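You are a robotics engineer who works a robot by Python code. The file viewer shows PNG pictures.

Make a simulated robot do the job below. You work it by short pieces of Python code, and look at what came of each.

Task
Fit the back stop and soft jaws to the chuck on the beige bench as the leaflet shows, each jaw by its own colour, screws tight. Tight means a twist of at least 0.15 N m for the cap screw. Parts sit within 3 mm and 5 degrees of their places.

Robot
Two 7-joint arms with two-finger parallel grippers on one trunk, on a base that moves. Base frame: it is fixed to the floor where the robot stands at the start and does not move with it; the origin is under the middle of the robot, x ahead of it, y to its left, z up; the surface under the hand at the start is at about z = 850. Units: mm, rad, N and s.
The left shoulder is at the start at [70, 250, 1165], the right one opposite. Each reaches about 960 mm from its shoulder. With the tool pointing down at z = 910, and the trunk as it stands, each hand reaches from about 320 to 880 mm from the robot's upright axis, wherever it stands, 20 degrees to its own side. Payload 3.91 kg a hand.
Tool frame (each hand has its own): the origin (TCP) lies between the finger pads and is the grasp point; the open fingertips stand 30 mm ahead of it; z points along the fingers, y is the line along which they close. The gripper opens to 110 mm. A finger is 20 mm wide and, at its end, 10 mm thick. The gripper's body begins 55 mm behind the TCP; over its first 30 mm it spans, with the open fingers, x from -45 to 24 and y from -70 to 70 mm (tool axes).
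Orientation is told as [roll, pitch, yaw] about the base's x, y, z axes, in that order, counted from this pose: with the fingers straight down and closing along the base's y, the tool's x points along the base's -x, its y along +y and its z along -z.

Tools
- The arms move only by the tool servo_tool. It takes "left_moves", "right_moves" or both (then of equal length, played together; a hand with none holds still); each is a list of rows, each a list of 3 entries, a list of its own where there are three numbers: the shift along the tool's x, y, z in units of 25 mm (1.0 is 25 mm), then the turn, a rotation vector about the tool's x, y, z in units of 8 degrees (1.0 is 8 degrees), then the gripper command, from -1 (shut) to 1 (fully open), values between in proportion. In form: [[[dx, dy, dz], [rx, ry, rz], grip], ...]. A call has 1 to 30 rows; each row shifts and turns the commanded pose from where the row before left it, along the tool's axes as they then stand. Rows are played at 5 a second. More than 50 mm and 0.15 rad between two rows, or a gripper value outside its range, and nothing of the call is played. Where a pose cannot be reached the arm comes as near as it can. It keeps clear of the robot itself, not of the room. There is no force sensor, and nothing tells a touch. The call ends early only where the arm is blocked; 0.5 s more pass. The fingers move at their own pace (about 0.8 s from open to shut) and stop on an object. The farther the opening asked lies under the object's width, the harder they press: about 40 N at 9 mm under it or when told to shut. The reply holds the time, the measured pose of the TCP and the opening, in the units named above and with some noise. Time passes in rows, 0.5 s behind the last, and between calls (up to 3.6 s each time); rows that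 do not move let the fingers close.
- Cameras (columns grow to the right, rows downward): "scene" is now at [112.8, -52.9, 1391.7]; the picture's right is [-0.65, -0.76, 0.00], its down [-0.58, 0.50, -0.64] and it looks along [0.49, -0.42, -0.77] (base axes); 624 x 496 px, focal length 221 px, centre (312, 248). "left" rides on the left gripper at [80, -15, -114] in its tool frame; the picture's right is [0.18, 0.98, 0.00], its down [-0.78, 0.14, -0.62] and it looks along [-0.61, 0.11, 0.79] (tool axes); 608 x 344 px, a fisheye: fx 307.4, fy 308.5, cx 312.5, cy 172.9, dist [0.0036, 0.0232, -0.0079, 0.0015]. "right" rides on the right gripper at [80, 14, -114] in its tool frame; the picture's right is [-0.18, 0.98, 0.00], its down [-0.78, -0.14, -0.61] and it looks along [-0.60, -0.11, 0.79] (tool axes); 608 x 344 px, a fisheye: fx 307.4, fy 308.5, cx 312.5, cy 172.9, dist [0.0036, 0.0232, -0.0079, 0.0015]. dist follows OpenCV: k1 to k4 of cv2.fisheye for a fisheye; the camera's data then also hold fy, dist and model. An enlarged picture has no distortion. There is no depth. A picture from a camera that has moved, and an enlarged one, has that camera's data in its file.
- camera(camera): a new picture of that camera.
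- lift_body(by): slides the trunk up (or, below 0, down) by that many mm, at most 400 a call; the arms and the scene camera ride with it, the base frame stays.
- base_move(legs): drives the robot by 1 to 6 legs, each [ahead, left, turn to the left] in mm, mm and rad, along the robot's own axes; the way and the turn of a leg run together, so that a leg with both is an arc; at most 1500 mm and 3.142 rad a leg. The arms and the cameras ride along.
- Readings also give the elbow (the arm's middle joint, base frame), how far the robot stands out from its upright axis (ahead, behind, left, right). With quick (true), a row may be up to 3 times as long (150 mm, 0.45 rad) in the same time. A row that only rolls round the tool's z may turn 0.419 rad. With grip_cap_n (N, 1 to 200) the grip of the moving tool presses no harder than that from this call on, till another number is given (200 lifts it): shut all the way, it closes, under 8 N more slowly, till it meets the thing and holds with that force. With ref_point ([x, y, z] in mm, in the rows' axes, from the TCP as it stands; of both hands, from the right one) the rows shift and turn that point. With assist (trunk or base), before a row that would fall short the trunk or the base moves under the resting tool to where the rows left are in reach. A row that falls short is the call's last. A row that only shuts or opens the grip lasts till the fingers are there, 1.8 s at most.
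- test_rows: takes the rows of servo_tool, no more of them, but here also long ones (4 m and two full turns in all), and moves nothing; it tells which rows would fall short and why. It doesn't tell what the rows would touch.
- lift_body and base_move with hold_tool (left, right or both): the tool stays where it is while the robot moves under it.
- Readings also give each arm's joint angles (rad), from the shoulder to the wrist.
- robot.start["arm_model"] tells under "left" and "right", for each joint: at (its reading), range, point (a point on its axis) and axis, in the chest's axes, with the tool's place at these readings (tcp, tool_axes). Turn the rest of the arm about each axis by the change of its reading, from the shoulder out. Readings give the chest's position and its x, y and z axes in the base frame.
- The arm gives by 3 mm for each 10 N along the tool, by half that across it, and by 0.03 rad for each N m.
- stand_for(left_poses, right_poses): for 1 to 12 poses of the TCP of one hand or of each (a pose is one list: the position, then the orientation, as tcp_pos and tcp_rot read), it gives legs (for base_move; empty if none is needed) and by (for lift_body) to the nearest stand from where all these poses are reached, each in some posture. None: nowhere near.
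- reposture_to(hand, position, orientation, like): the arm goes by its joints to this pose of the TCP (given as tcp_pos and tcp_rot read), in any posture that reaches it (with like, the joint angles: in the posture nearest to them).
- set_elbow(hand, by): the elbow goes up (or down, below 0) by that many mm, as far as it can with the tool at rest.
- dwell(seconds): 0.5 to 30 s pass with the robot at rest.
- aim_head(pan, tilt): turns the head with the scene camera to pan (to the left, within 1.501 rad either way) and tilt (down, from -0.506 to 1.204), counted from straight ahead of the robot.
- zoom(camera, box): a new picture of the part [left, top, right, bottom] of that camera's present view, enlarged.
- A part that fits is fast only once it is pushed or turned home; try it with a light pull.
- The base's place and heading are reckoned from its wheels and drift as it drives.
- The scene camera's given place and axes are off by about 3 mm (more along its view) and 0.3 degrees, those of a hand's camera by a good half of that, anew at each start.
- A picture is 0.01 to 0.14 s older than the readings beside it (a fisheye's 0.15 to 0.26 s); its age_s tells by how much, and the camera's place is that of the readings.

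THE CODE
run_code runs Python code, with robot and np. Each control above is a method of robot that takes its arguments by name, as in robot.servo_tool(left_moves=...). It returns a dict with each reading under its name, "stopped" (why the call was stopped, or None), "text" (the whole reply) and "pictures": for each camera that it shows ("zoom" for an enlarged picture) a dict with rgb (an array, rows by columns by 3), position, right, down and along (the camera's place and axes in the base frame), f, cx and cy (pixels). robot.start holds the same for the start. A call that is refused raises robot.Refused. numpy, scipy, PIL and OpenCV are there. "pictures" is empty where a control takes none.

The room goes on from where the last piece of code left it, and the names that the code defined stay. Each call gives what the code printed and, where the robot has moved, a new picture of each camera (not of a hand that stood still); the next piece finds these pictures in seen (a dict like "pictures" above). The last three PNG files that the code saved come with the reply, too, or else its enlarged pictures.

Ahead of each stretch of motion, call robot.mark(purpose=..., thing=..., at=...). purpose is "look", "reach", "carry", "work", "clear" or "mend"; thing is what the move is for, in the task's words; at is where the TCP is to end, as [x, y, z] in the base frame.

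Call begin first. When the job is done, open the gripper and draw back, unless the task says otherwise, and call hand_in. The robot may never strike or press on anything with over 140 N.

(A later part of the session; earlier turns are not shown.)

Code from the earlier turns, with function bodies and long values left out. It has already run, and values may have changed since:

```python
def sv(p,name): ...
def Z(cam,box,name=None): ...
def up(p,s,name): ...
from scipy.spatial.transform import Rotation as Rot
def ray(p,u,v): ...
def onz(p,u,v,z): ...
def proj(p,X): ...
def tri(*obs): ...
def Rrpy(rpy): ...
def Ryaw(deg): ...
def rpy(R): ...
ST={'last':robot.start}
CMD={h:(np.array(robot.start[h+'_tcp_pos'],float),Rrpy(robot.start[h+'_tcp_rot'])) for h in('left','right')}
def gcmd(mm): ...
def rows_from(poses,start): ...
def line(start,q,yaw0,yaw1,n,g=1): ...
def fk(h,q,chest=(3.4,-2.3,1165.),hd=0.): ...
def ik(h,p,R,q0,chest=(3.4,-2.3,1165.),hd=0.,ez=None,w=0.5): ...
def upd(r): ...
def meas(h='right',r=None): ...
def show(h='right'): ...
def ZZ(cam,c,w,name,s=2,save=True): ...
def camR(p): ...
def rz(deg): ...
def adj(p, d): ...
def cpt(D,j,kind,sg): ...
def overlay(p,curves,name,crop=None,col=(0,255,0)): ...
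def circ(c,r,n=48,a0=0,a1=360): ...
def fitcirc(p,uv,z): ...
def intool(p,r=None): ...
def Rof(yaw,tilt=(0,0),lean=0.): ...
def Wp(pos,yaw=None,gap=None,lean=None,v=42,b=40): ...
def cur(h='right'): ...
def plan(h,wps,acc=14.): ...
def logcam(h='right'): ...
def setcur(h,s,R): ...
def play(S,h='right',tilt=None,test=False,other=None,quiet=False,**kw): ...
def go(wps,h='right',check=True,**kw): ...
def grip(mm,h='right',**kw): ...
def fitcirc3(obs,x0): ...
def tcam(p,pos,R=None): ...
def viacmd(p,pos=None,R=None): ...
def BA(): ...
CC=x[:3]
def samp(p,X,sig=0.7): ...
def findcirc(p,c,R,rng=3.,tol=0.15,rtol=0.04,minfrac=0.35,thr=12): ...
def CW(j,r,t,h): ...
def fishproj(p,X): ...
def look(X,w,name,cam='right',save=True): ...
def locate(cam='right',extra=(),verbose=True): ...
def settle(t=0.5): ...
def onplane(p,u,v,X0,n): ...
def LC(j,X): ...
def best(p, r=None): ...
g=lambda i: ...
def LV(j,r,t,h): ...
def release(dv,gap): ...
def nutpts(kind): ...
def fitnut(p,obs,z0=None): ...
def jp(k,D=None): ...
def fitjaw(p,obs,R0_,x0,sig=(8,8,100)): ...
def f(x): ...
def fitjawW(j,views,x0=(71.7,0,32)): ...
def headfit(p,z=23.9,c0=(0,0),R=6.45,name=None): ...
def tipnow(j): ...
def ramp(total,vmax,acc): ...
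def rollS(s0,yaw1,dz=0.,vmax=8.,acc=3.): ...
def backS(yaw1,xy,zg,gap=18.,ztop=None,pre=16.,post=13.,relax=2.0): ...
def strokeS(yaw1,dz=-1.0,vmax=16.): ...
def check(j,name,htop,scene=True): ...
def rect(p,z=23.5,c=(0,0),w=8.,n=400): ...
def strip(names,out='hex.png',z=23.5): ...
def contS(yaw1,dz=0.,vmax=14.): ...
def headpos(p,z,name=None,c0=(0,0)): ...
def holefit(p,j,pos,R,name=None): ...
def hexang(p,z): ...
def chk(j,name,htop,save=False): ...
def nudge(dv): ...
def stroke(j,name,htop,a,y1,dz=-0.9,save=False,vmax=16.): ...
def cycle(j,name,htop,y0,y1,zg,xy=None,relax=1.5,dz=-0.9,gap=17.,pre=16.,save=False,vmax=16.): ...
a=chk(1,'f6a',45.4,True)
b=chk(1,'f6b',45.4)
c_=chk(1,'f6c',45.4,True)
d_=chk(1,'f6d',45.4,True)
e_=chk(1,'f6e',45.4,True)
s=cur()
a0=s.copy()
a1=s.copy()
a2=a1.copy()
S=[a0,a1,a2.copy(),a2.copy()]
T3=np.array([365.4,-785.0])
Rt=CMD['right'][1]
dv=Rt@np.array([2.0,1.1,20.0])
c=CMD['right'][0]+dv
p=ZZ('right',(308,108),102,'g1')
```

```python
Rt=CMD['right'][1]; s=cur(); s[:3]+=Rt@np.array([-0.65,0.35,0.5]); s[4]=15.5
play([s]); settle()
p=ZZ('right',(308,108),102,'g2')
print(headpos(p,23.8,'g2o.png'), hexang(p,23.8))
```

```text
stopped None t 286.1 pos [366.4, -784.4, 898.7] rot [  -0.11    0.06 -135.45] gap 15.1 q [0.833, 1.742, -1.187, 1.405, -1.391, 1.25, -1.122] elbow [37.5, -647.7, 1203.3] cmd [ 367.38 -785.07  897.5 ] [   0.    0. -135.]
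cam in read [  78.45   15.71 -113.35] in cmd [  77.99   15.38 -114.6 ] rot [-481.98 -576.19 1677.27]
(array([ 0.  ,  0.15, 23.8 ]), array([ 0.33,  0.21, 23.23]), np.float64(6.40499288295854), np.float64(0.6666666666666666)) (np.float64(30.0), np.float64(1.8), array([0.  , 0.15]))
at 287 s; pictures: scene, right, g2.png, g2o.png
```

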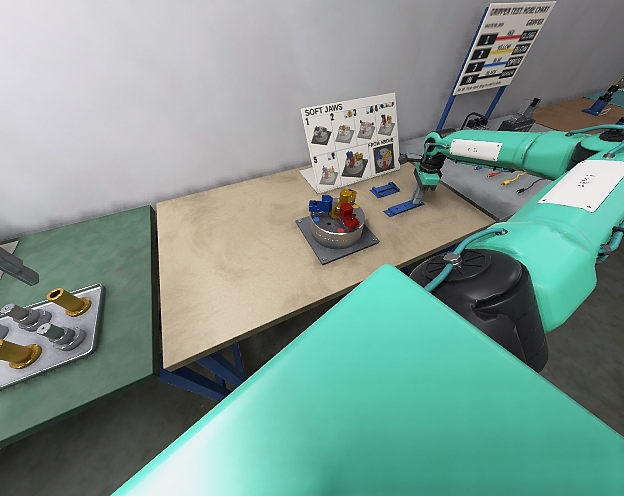

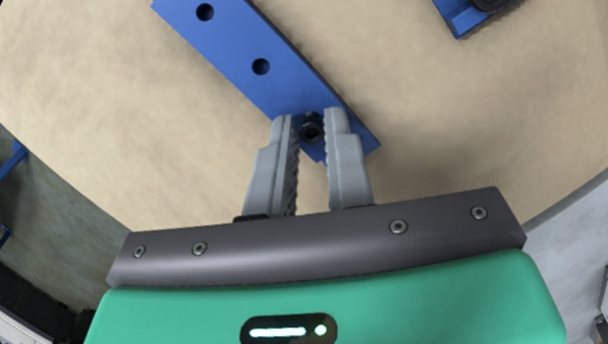

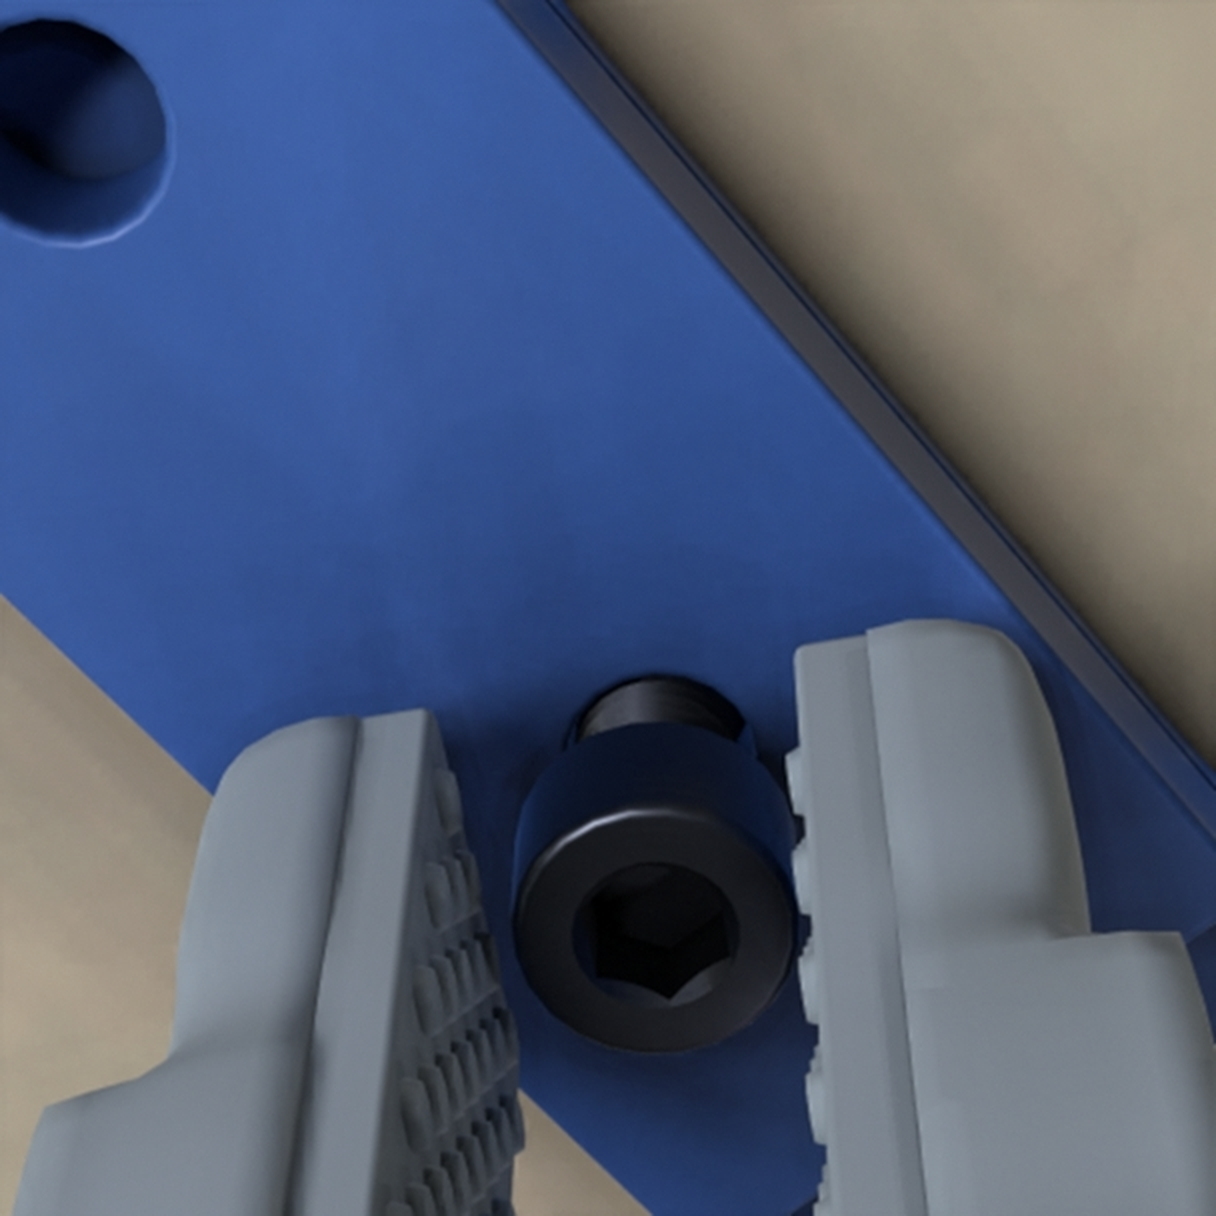

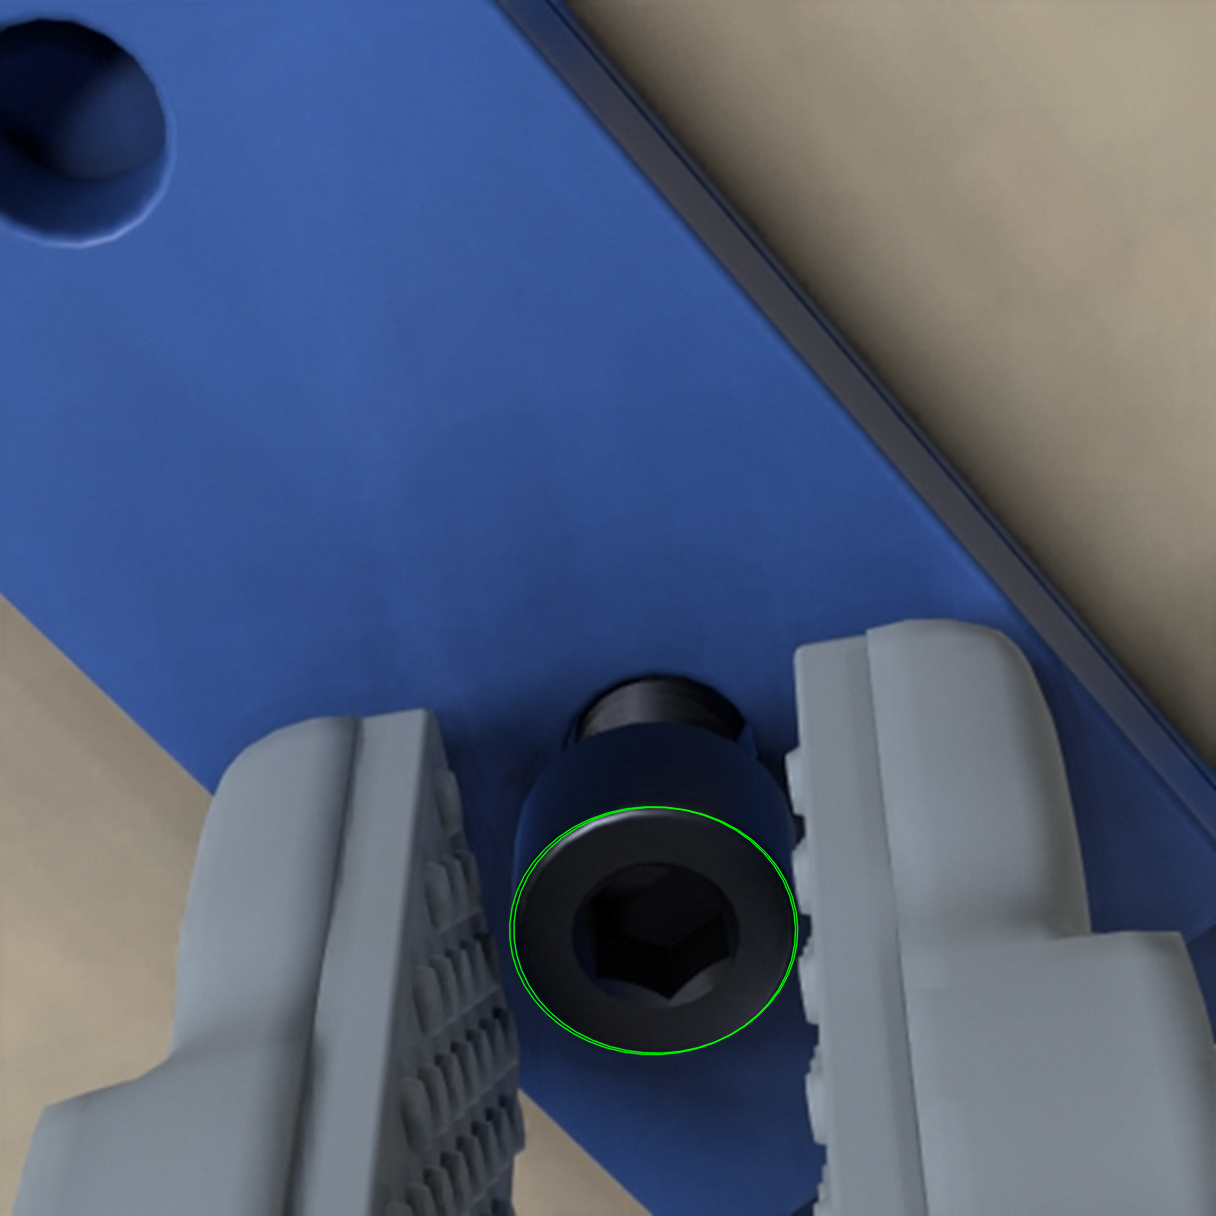

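```python
grip(0,quiet=True); print('gap',ST['last']['right_finger_gap'])
assert 10.5<ST['last']['right_finger_gap']<13
c=CMD['right'][0].copy(); H=CW(0,72.3,0,92.0)
robot.mark(purpose='carry',thing='cap screw',at=[float(x) for x in CW(0,72.1,0,73.)])
for yw in (22,18,14):
    wps=[Wp(c+[0,0,16],v=8,b=4),Wp(c+[0,0,55],-125,v=25,b=30),Wp([372,-600,1050],-55,b=60),Wp([H[0],H[1],1050],yw-8,b=18),Wp(H,yw,v=10)]
    if go(wps,test=True): break
else: raise RuntimeError('reach')
go(wps,check=False)
settle()
pos,R,d=locate(); print(LC(0,pos))
p=ZZ('right',(308,108),102,'h0')
print(headfit(p,z=23.8)); o=holefit(p,0,pos,R,'h0o.png'); print(o, LC(0,pos+R@o[0]) if o else None)
```

```text
gap 11.6
26 rows every row is in reach
stopped None t 292.9 pos [386.6, -437.2, 1026.5] rot [-0.06  0.   21.54] gap 11.6 q [0.932, 1.592, -0.77, 2.255, -1.463, 1.686, -2.845] elbow [84.9, -650.4, 1170.5] cmd [ 385.06 -437.66 1024.96] [ 0.  0. 22.]
cam in read [  79.21   13.85 -109.91] in cmd [  77.49   14.44 -111.44] rot [-482.85 -577.34 1676.59]
dots [(0, np.float64(1.0)), (3, np.float64(1.0)), (6, np.float64(1.0))] res 0.3 d [-0.81  1.47  1.01  0.3   0.03 -1.16]
true tcp [ 385.95 -436.87 1026.9 ] minus cmd [0.89 0.79 1.93] minus read [-0.95  0.53  0.2 ] rot err mrad [ 0.83  1.65 -6.97]
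[71.65 -0.99 93.93]
(array([-0.14, -0.26, 23.8 ]), np.float64(6.440354105025393), np.float64(0.5111111111111111))
(array([ 0.43, -0.83, 56.43]), np.float64(5.0019953895543185), np.float64(0.6777777777777778)) [71.59 -0.1  37.5 ]
at 293 s; pictures: scene, right, h0.png, h0o.png
```

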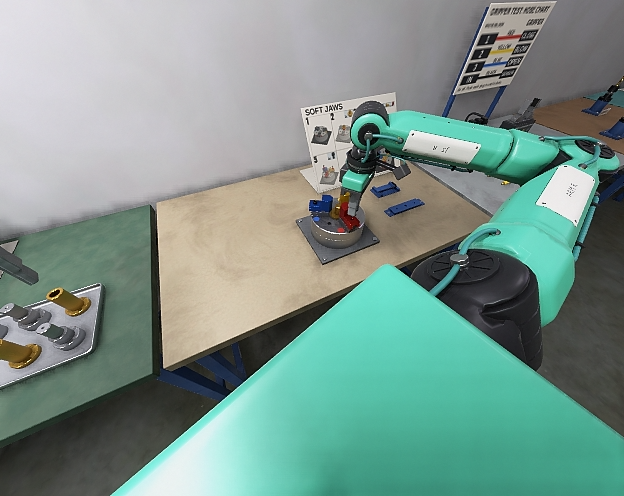

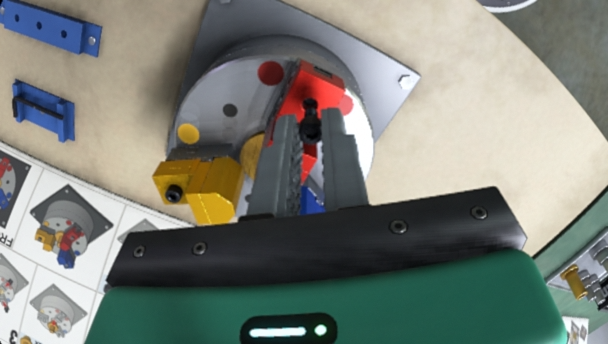

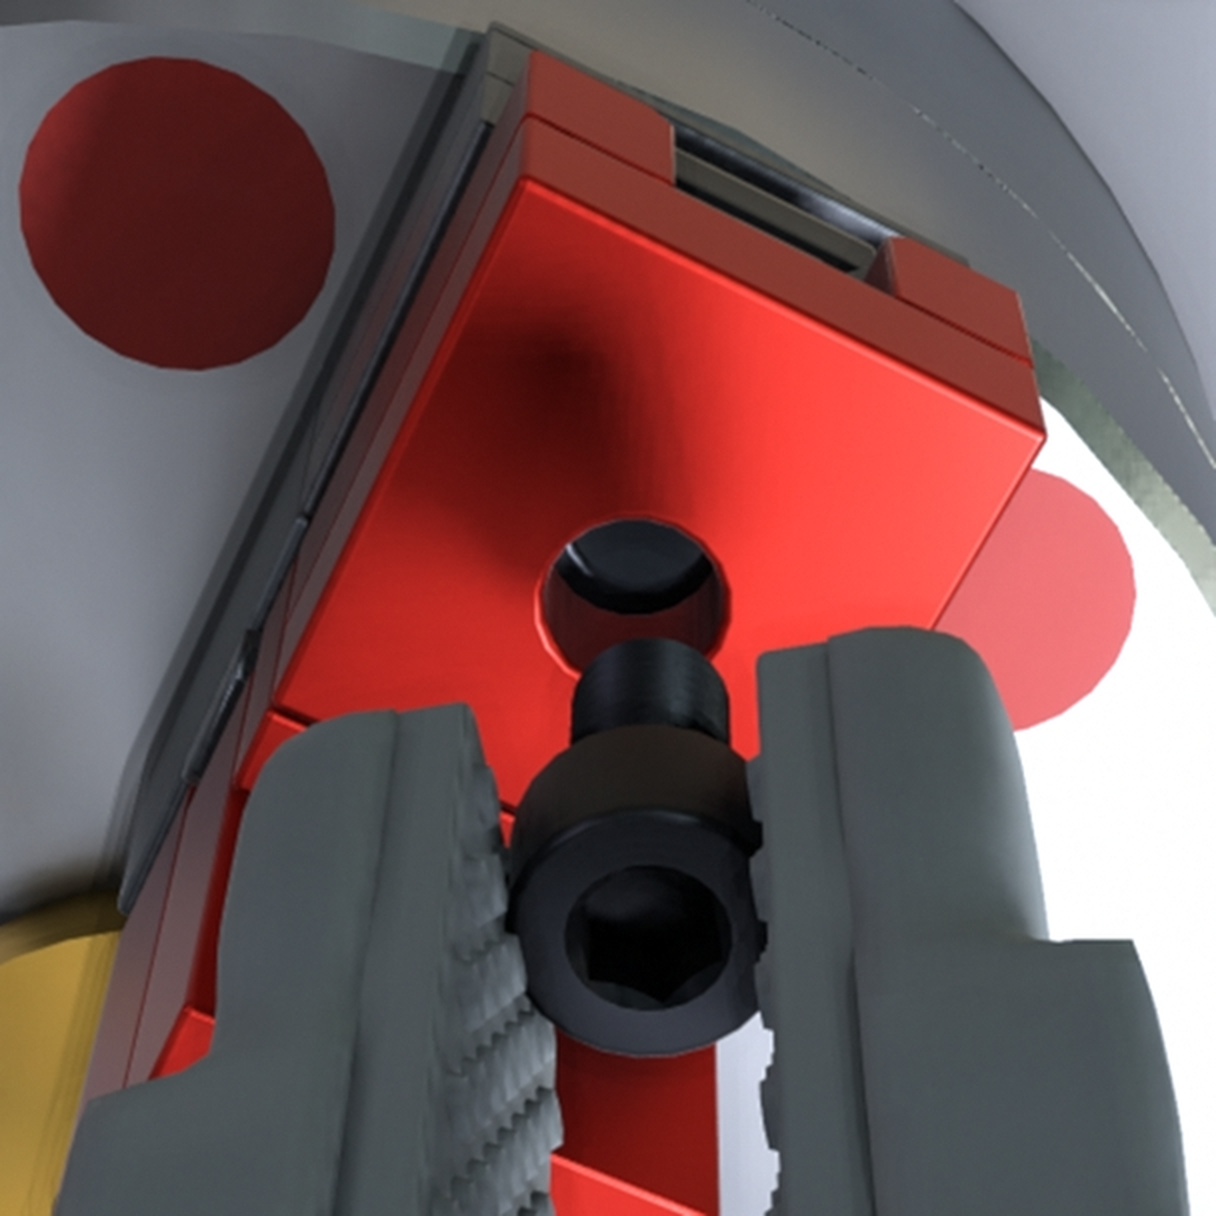

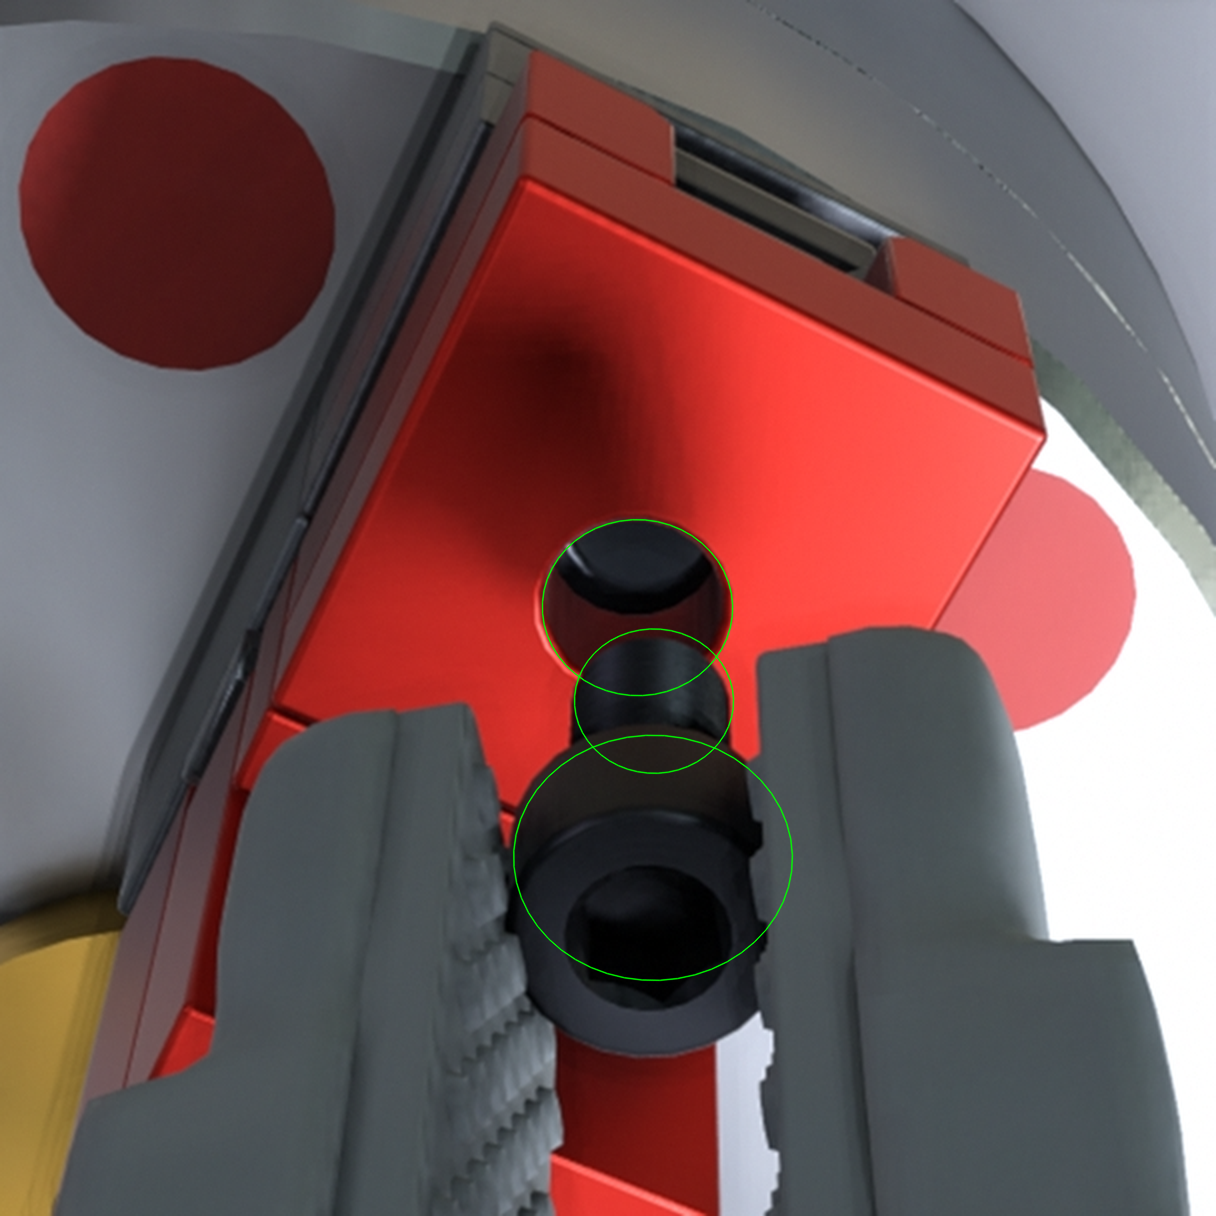

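```python
go([Wp(CW(0,72.05,0.3,84.8),v=5)]); settle()
pos,R,d=locate(); print(LC(0,pos))
p=ZZ('right',(308,108),102,'h1')
```

```text
2 rows every row is in reach
stopped None t 294.1 pos [386.5, -438.0, 1020.5] rot [-0.06  0.   21.54] gap 11.6 q [0.922, 1.595, -0.78, 2.253, -1.473, 1.67, -2.85] elbow [79.1, -648.0, 1169.0] cmd [ 385.22 -438.01 1017.76] [ 0.  0. 22.]
cam in read [  80.9    13.66 -111.21] in cmd [  79.59   13.94 -113.94] rot [-481.88 -575.62 1678.77]
dots [(0, np.float64(1.0)), (3, np.float64(1.0)), (6, np.float64(1.0))] res 0.4 d [ 1.57  1.59  0.07  0.59 -0.57  0.1 ]
true tcp [ 386.21 -437.99 1020.93] minus cmd [0.99 0.02 3.17] minus read [-0.29 -0.09  0.43] rot err mrad [ 0.93  1.96 -7.46]
[71.1   0.02 87.97]
at 295 s; pictures: scene, right, h1.png
```

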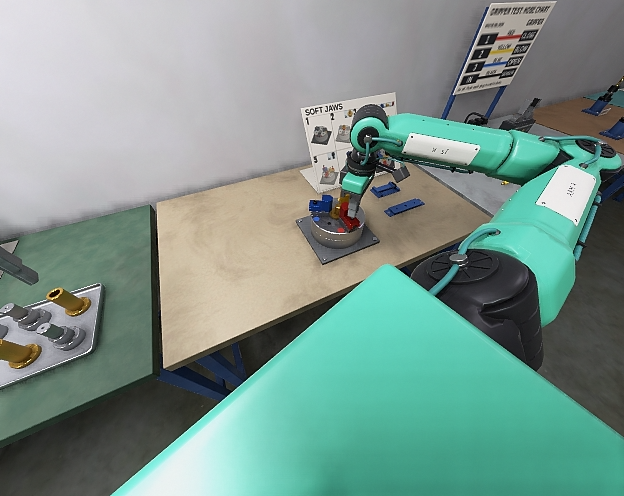

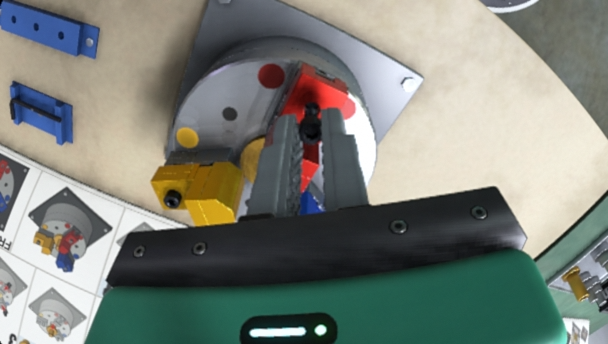

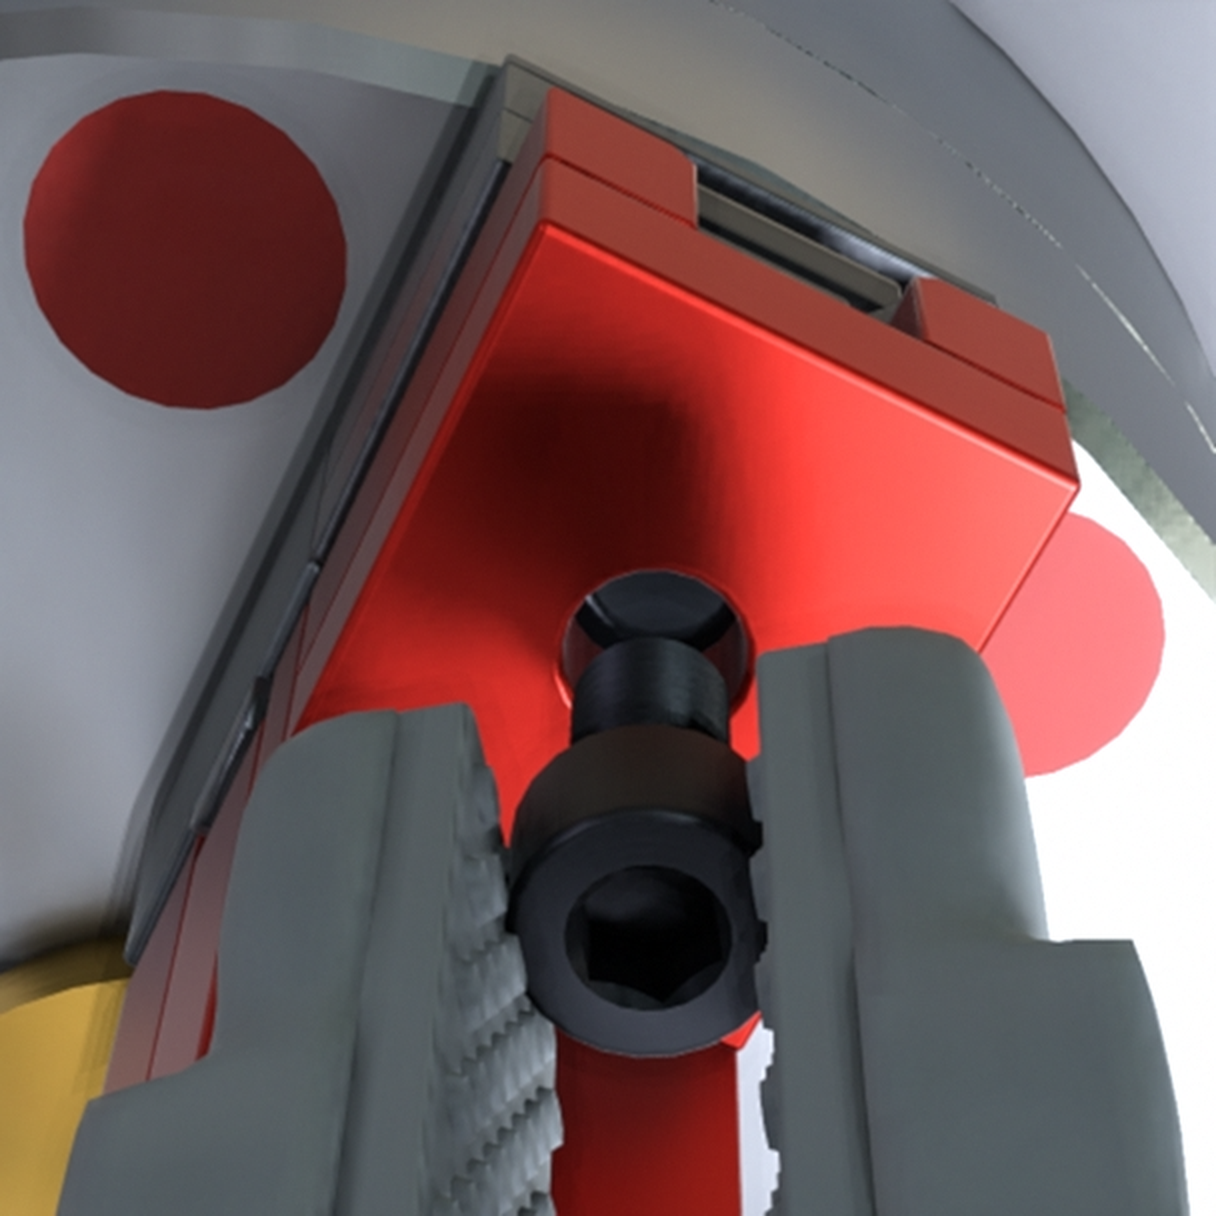

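```python
go([Wp(CW(0,72.7,0.3,82.5),v=3,b=1),Wp(CW(0,72.75,0.3,68.9),v=4)]); settle()
a=chk(0,'h2',50.0,True)
look(CW(0,72,0,48),30,'h2s',cam='scene')
```

```text
5 rows every row is in reach
stopped None t 295.8 pos [386.1, -438.0, 1004.5] rot [ 0.    0.   21.54] gap 11.6 q [0.894, 1.602, -0.805, 2.262, -1.501, 1.627, -2.85] elbow [79.4, -651.4, 1171.6] cmd [ 384.54 -437.83 1001.86] [ 0.  0. 22.]
cam in read [  80.01   14.38 -112.1 ] in cmd [  78.51   14.28 -114.74] rot [-481.71 -576.93 1678.01]
h2 t 296.3 gap 11.6 tcp [72.28 -0.48 72.46] true-cmd [0.66 0.63 3.56] head tool [ 0.72 -0.08 22.46] head local [72.84  0.01] hex 28.5 1.8
at 296 s; pictures: scene, right, h2.png, h2s.png
```

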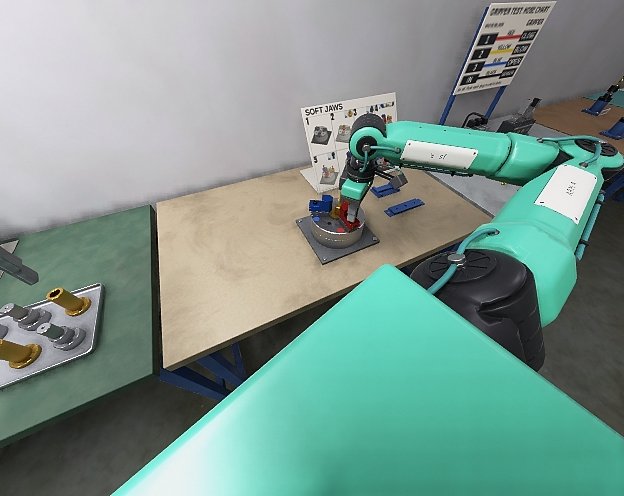

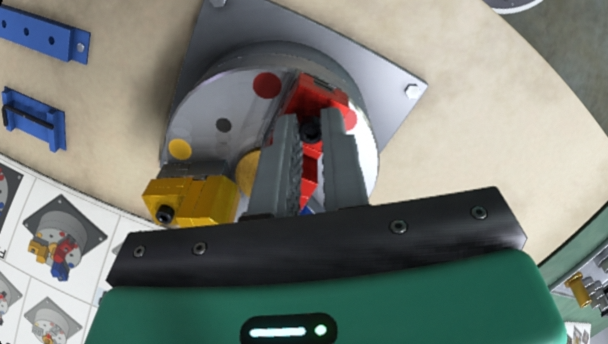

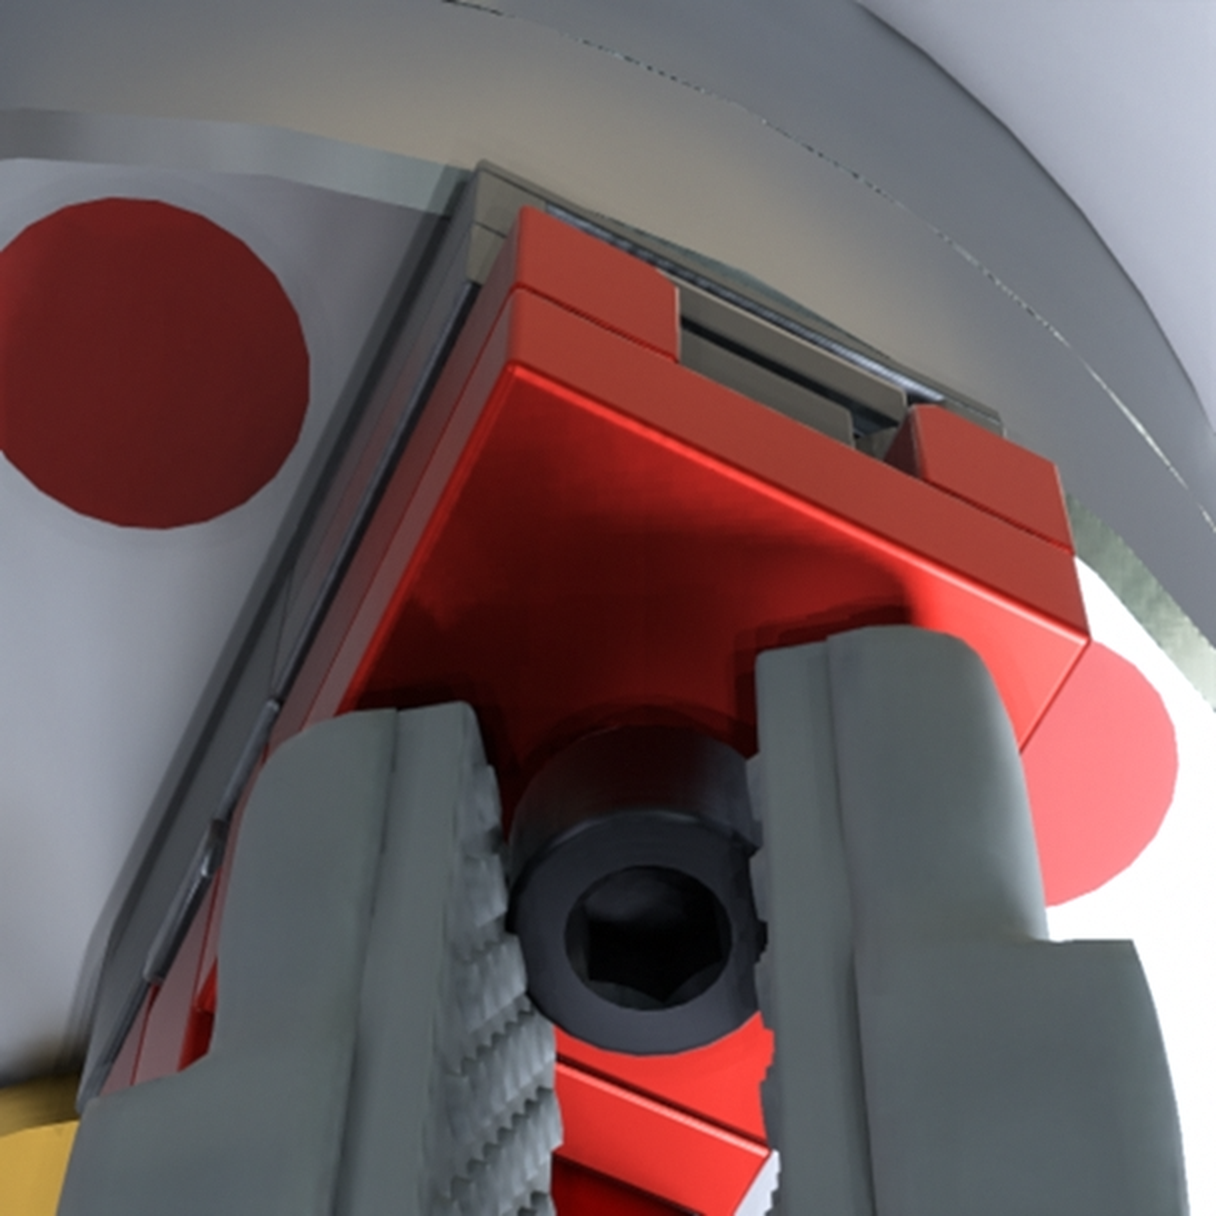

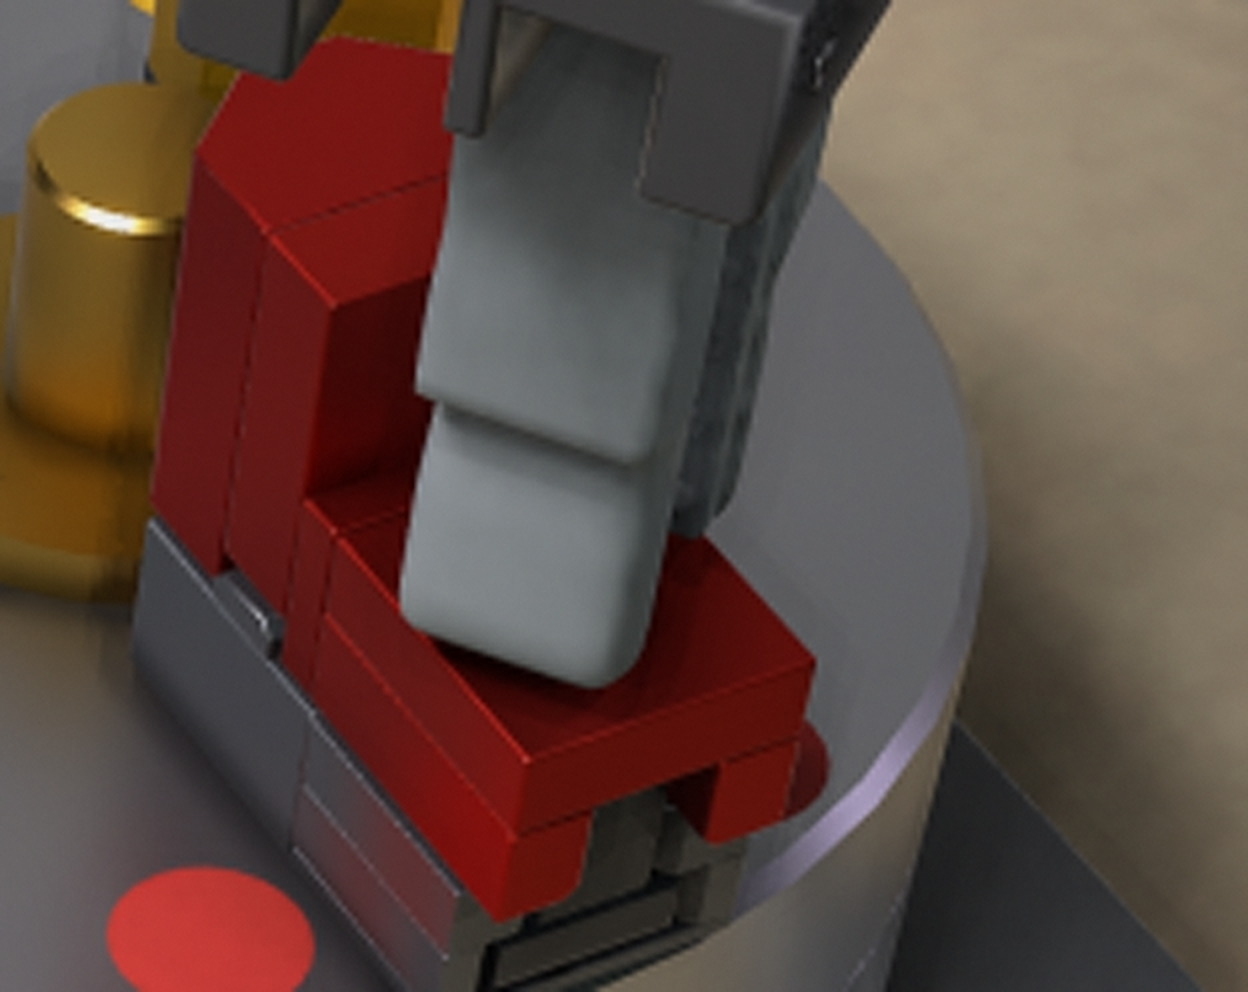

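```python
robot.mark(purpose='work',thing='cap screw',at=[float(x) for x in CW(0,72.1,0,70)])
s=cur(); S=[]; t=s
for dy,dz in ((2,.7),(5,.7),(8,.3),(8,.2)):
    t=t.copy(); t[3]-=dy; t[2]-=dz; t[:3]+=LV(0,-0.06,0,0); S.append(t)
rest=(t[3]+234)-20; n=int(np.ceil(rest/13))
for dv in [rest/n]*n+[10,7,3]:
    t=t.copy(); t[3]-=dv; S.append(t)
assert play(S,test=True)
play(S); settle()
b=chk(0,'h3',47.8,True); print('slip',(a['hex']-b['hex']+30)%60-30)
look(CW(0,72,0,48),30,'h3s',cam='scene')
```

```text
24 rows every row is in reach
stopped None t 301.4 pos [385.4, -437.1, 1003.1] rot [  0.    -0.11 125.82] gap 11.6 q [0.792, 1.604, -0.707, 2.26, -1.501, 1.621, 1.614] elbow [80.8, -651.0, 1171.8] cmd [ 384.77 -437.89  999.96] [  0.   0. 126.]
cam in read [  80.47   14.47 -113.26] in cmd [  80.38   13.75 -116.24] rot [-480.28 -573.35 1679.52]
h3 t 301.9 gap 11.6 tcp [72.19 -0.69 71.49] true-cmd [0.57 0.87 4.49] head tool [ 0.19 -0.19 23.69] head local [71.95 -0.64] hex 28.5 1.7
slip 0.0
at 302 s; pictures: scene, right, h3.png, h3s.png
```

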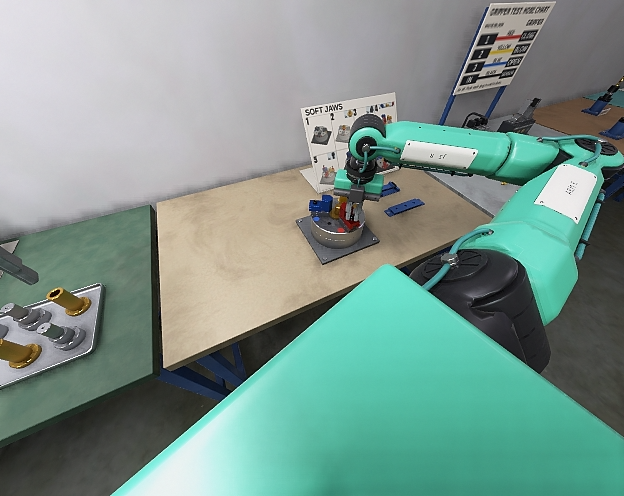

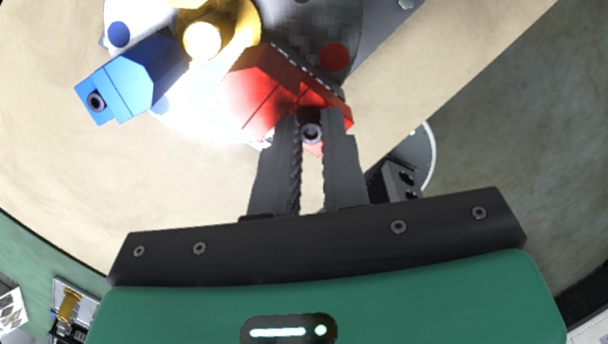

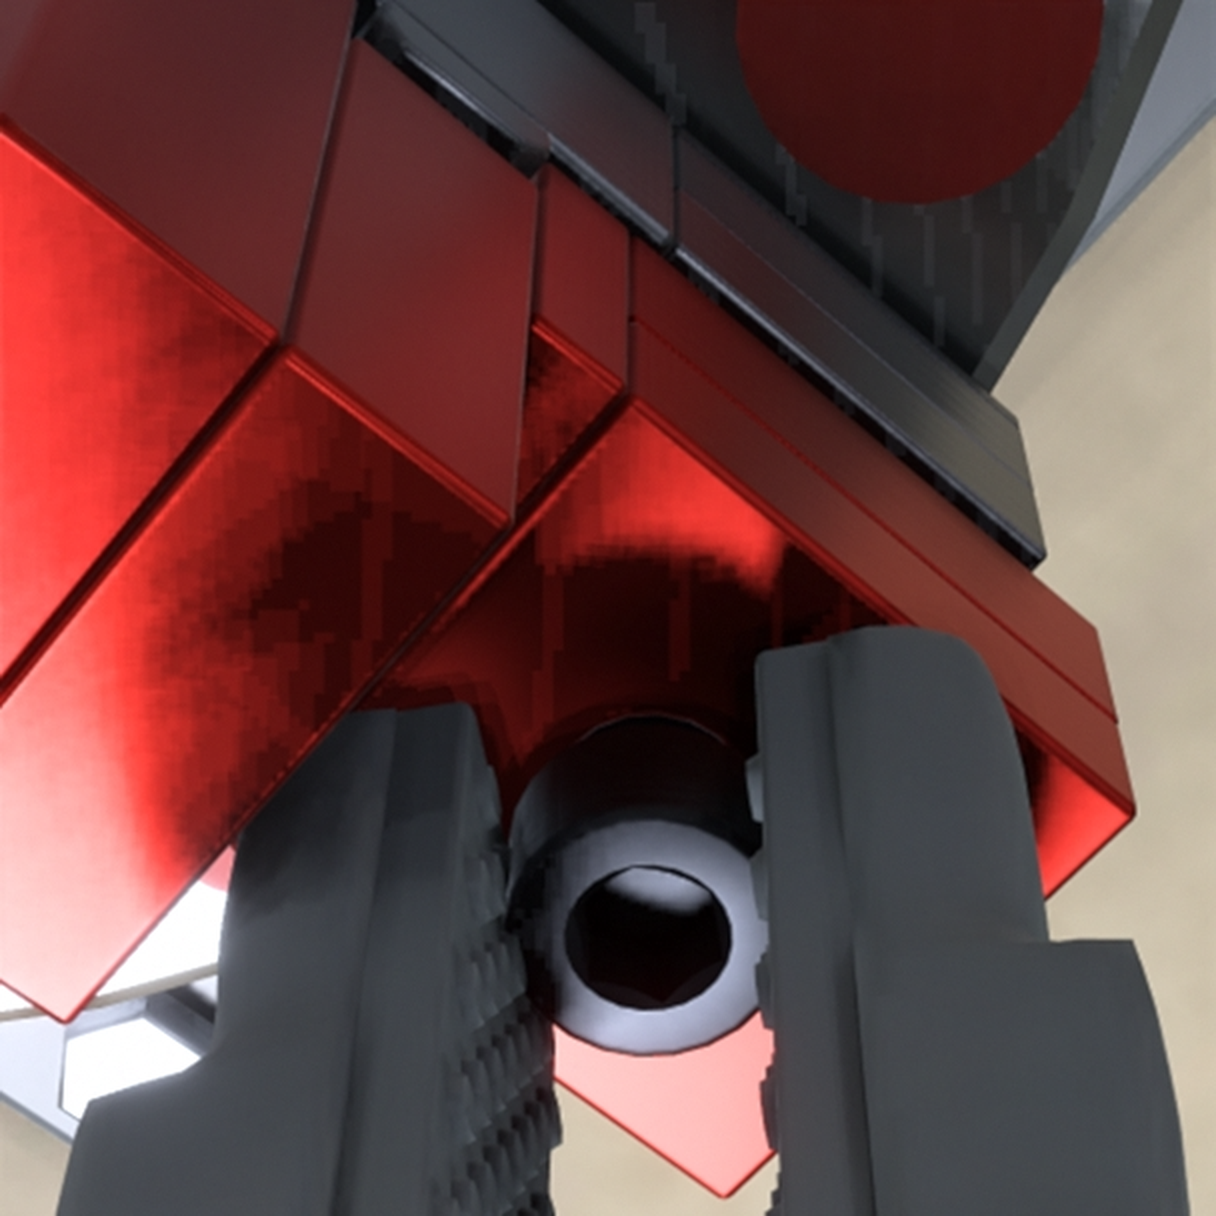

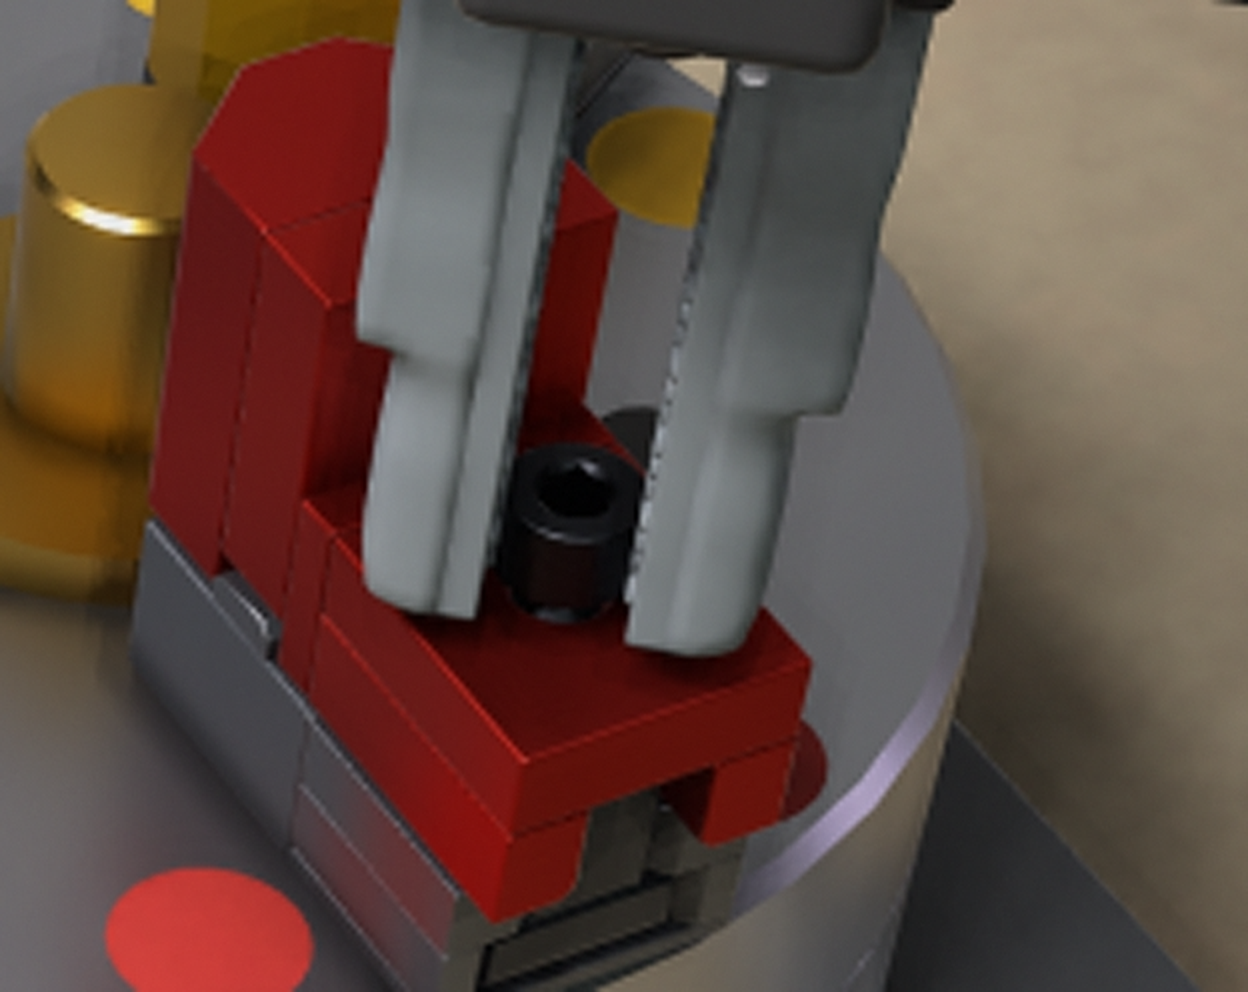

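```python
a,b=cycle(0,'h4',47.9,20,-234,1001.2,relax=1.5,dz=-0.9)
if b is not None and abs((a['hex']-b['hex']+30)%60-30)<5:
    a,b=cycle(0,'h5',47.0,20,-234,CC[2]+70.8-a['off'][2],relax=0.6,dz=-0.8,save=True)
    look(CW(0,72,0,48),30,'h5s',cam='scene')
```

```text
22 rows every row is in reach
h4a t 307.1 gap 17.5 tcp [72.51  0.06 71.51] true-cmd [0.06 0.23 3.28] head tool [-1.17 -0.22 23.61] head local [71.54 -0.48] hex 48.0 1.8
h4a t 308.1 gap 17.5 tcp [71.66 -0.94 71.77] true-cmd [0.38 0.85 3.54] head tool [ 0.02 -0.63 23.87] head local [71.45 -0.45] hex 43.5 1.7
21 rows every row is in reach
h4b t 313.4 gap 11.8 tcp [71.39 -0.31 71.03] true-cmd [0.47 0.17 3.69] head tool [-0.05 -0.17 24.01] head local [71.52 -0.39] hex 42.0 2.1
slip mod 60: 1.5
22 rows every row is in reach
h5a t 318.6 gap 16.9 tcp [70.3  -1.02 69.7 ] true-cmd [1.71 0.58 2.43] head tool [ 1.06  0.07 22.7 ] head local [71.36 -0.49] hex 0.0 1.8
h5a t 319.5 gap 16.9 tcp [71.29 -0.61 69.71] true-cmd [1.31 0.63 2.45] head tool [ 0.06 -0.17 22.71] head local [71.41 -0.45] hex 0.0 1.9
21 rows every row is in reach
h5b t 324.8 gap 12.3 tcp [71.84 -0.45 69.06] true-cmd [0.74 0.61 2.59] head tool [ 0.02 -0.03 22.94] head local [71.86 -0.43] hex 57.0 1.9
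slip mod 60: 3.0
at 325 s; pictures: scene, h5a.png, h5b.png, h5s.png
```

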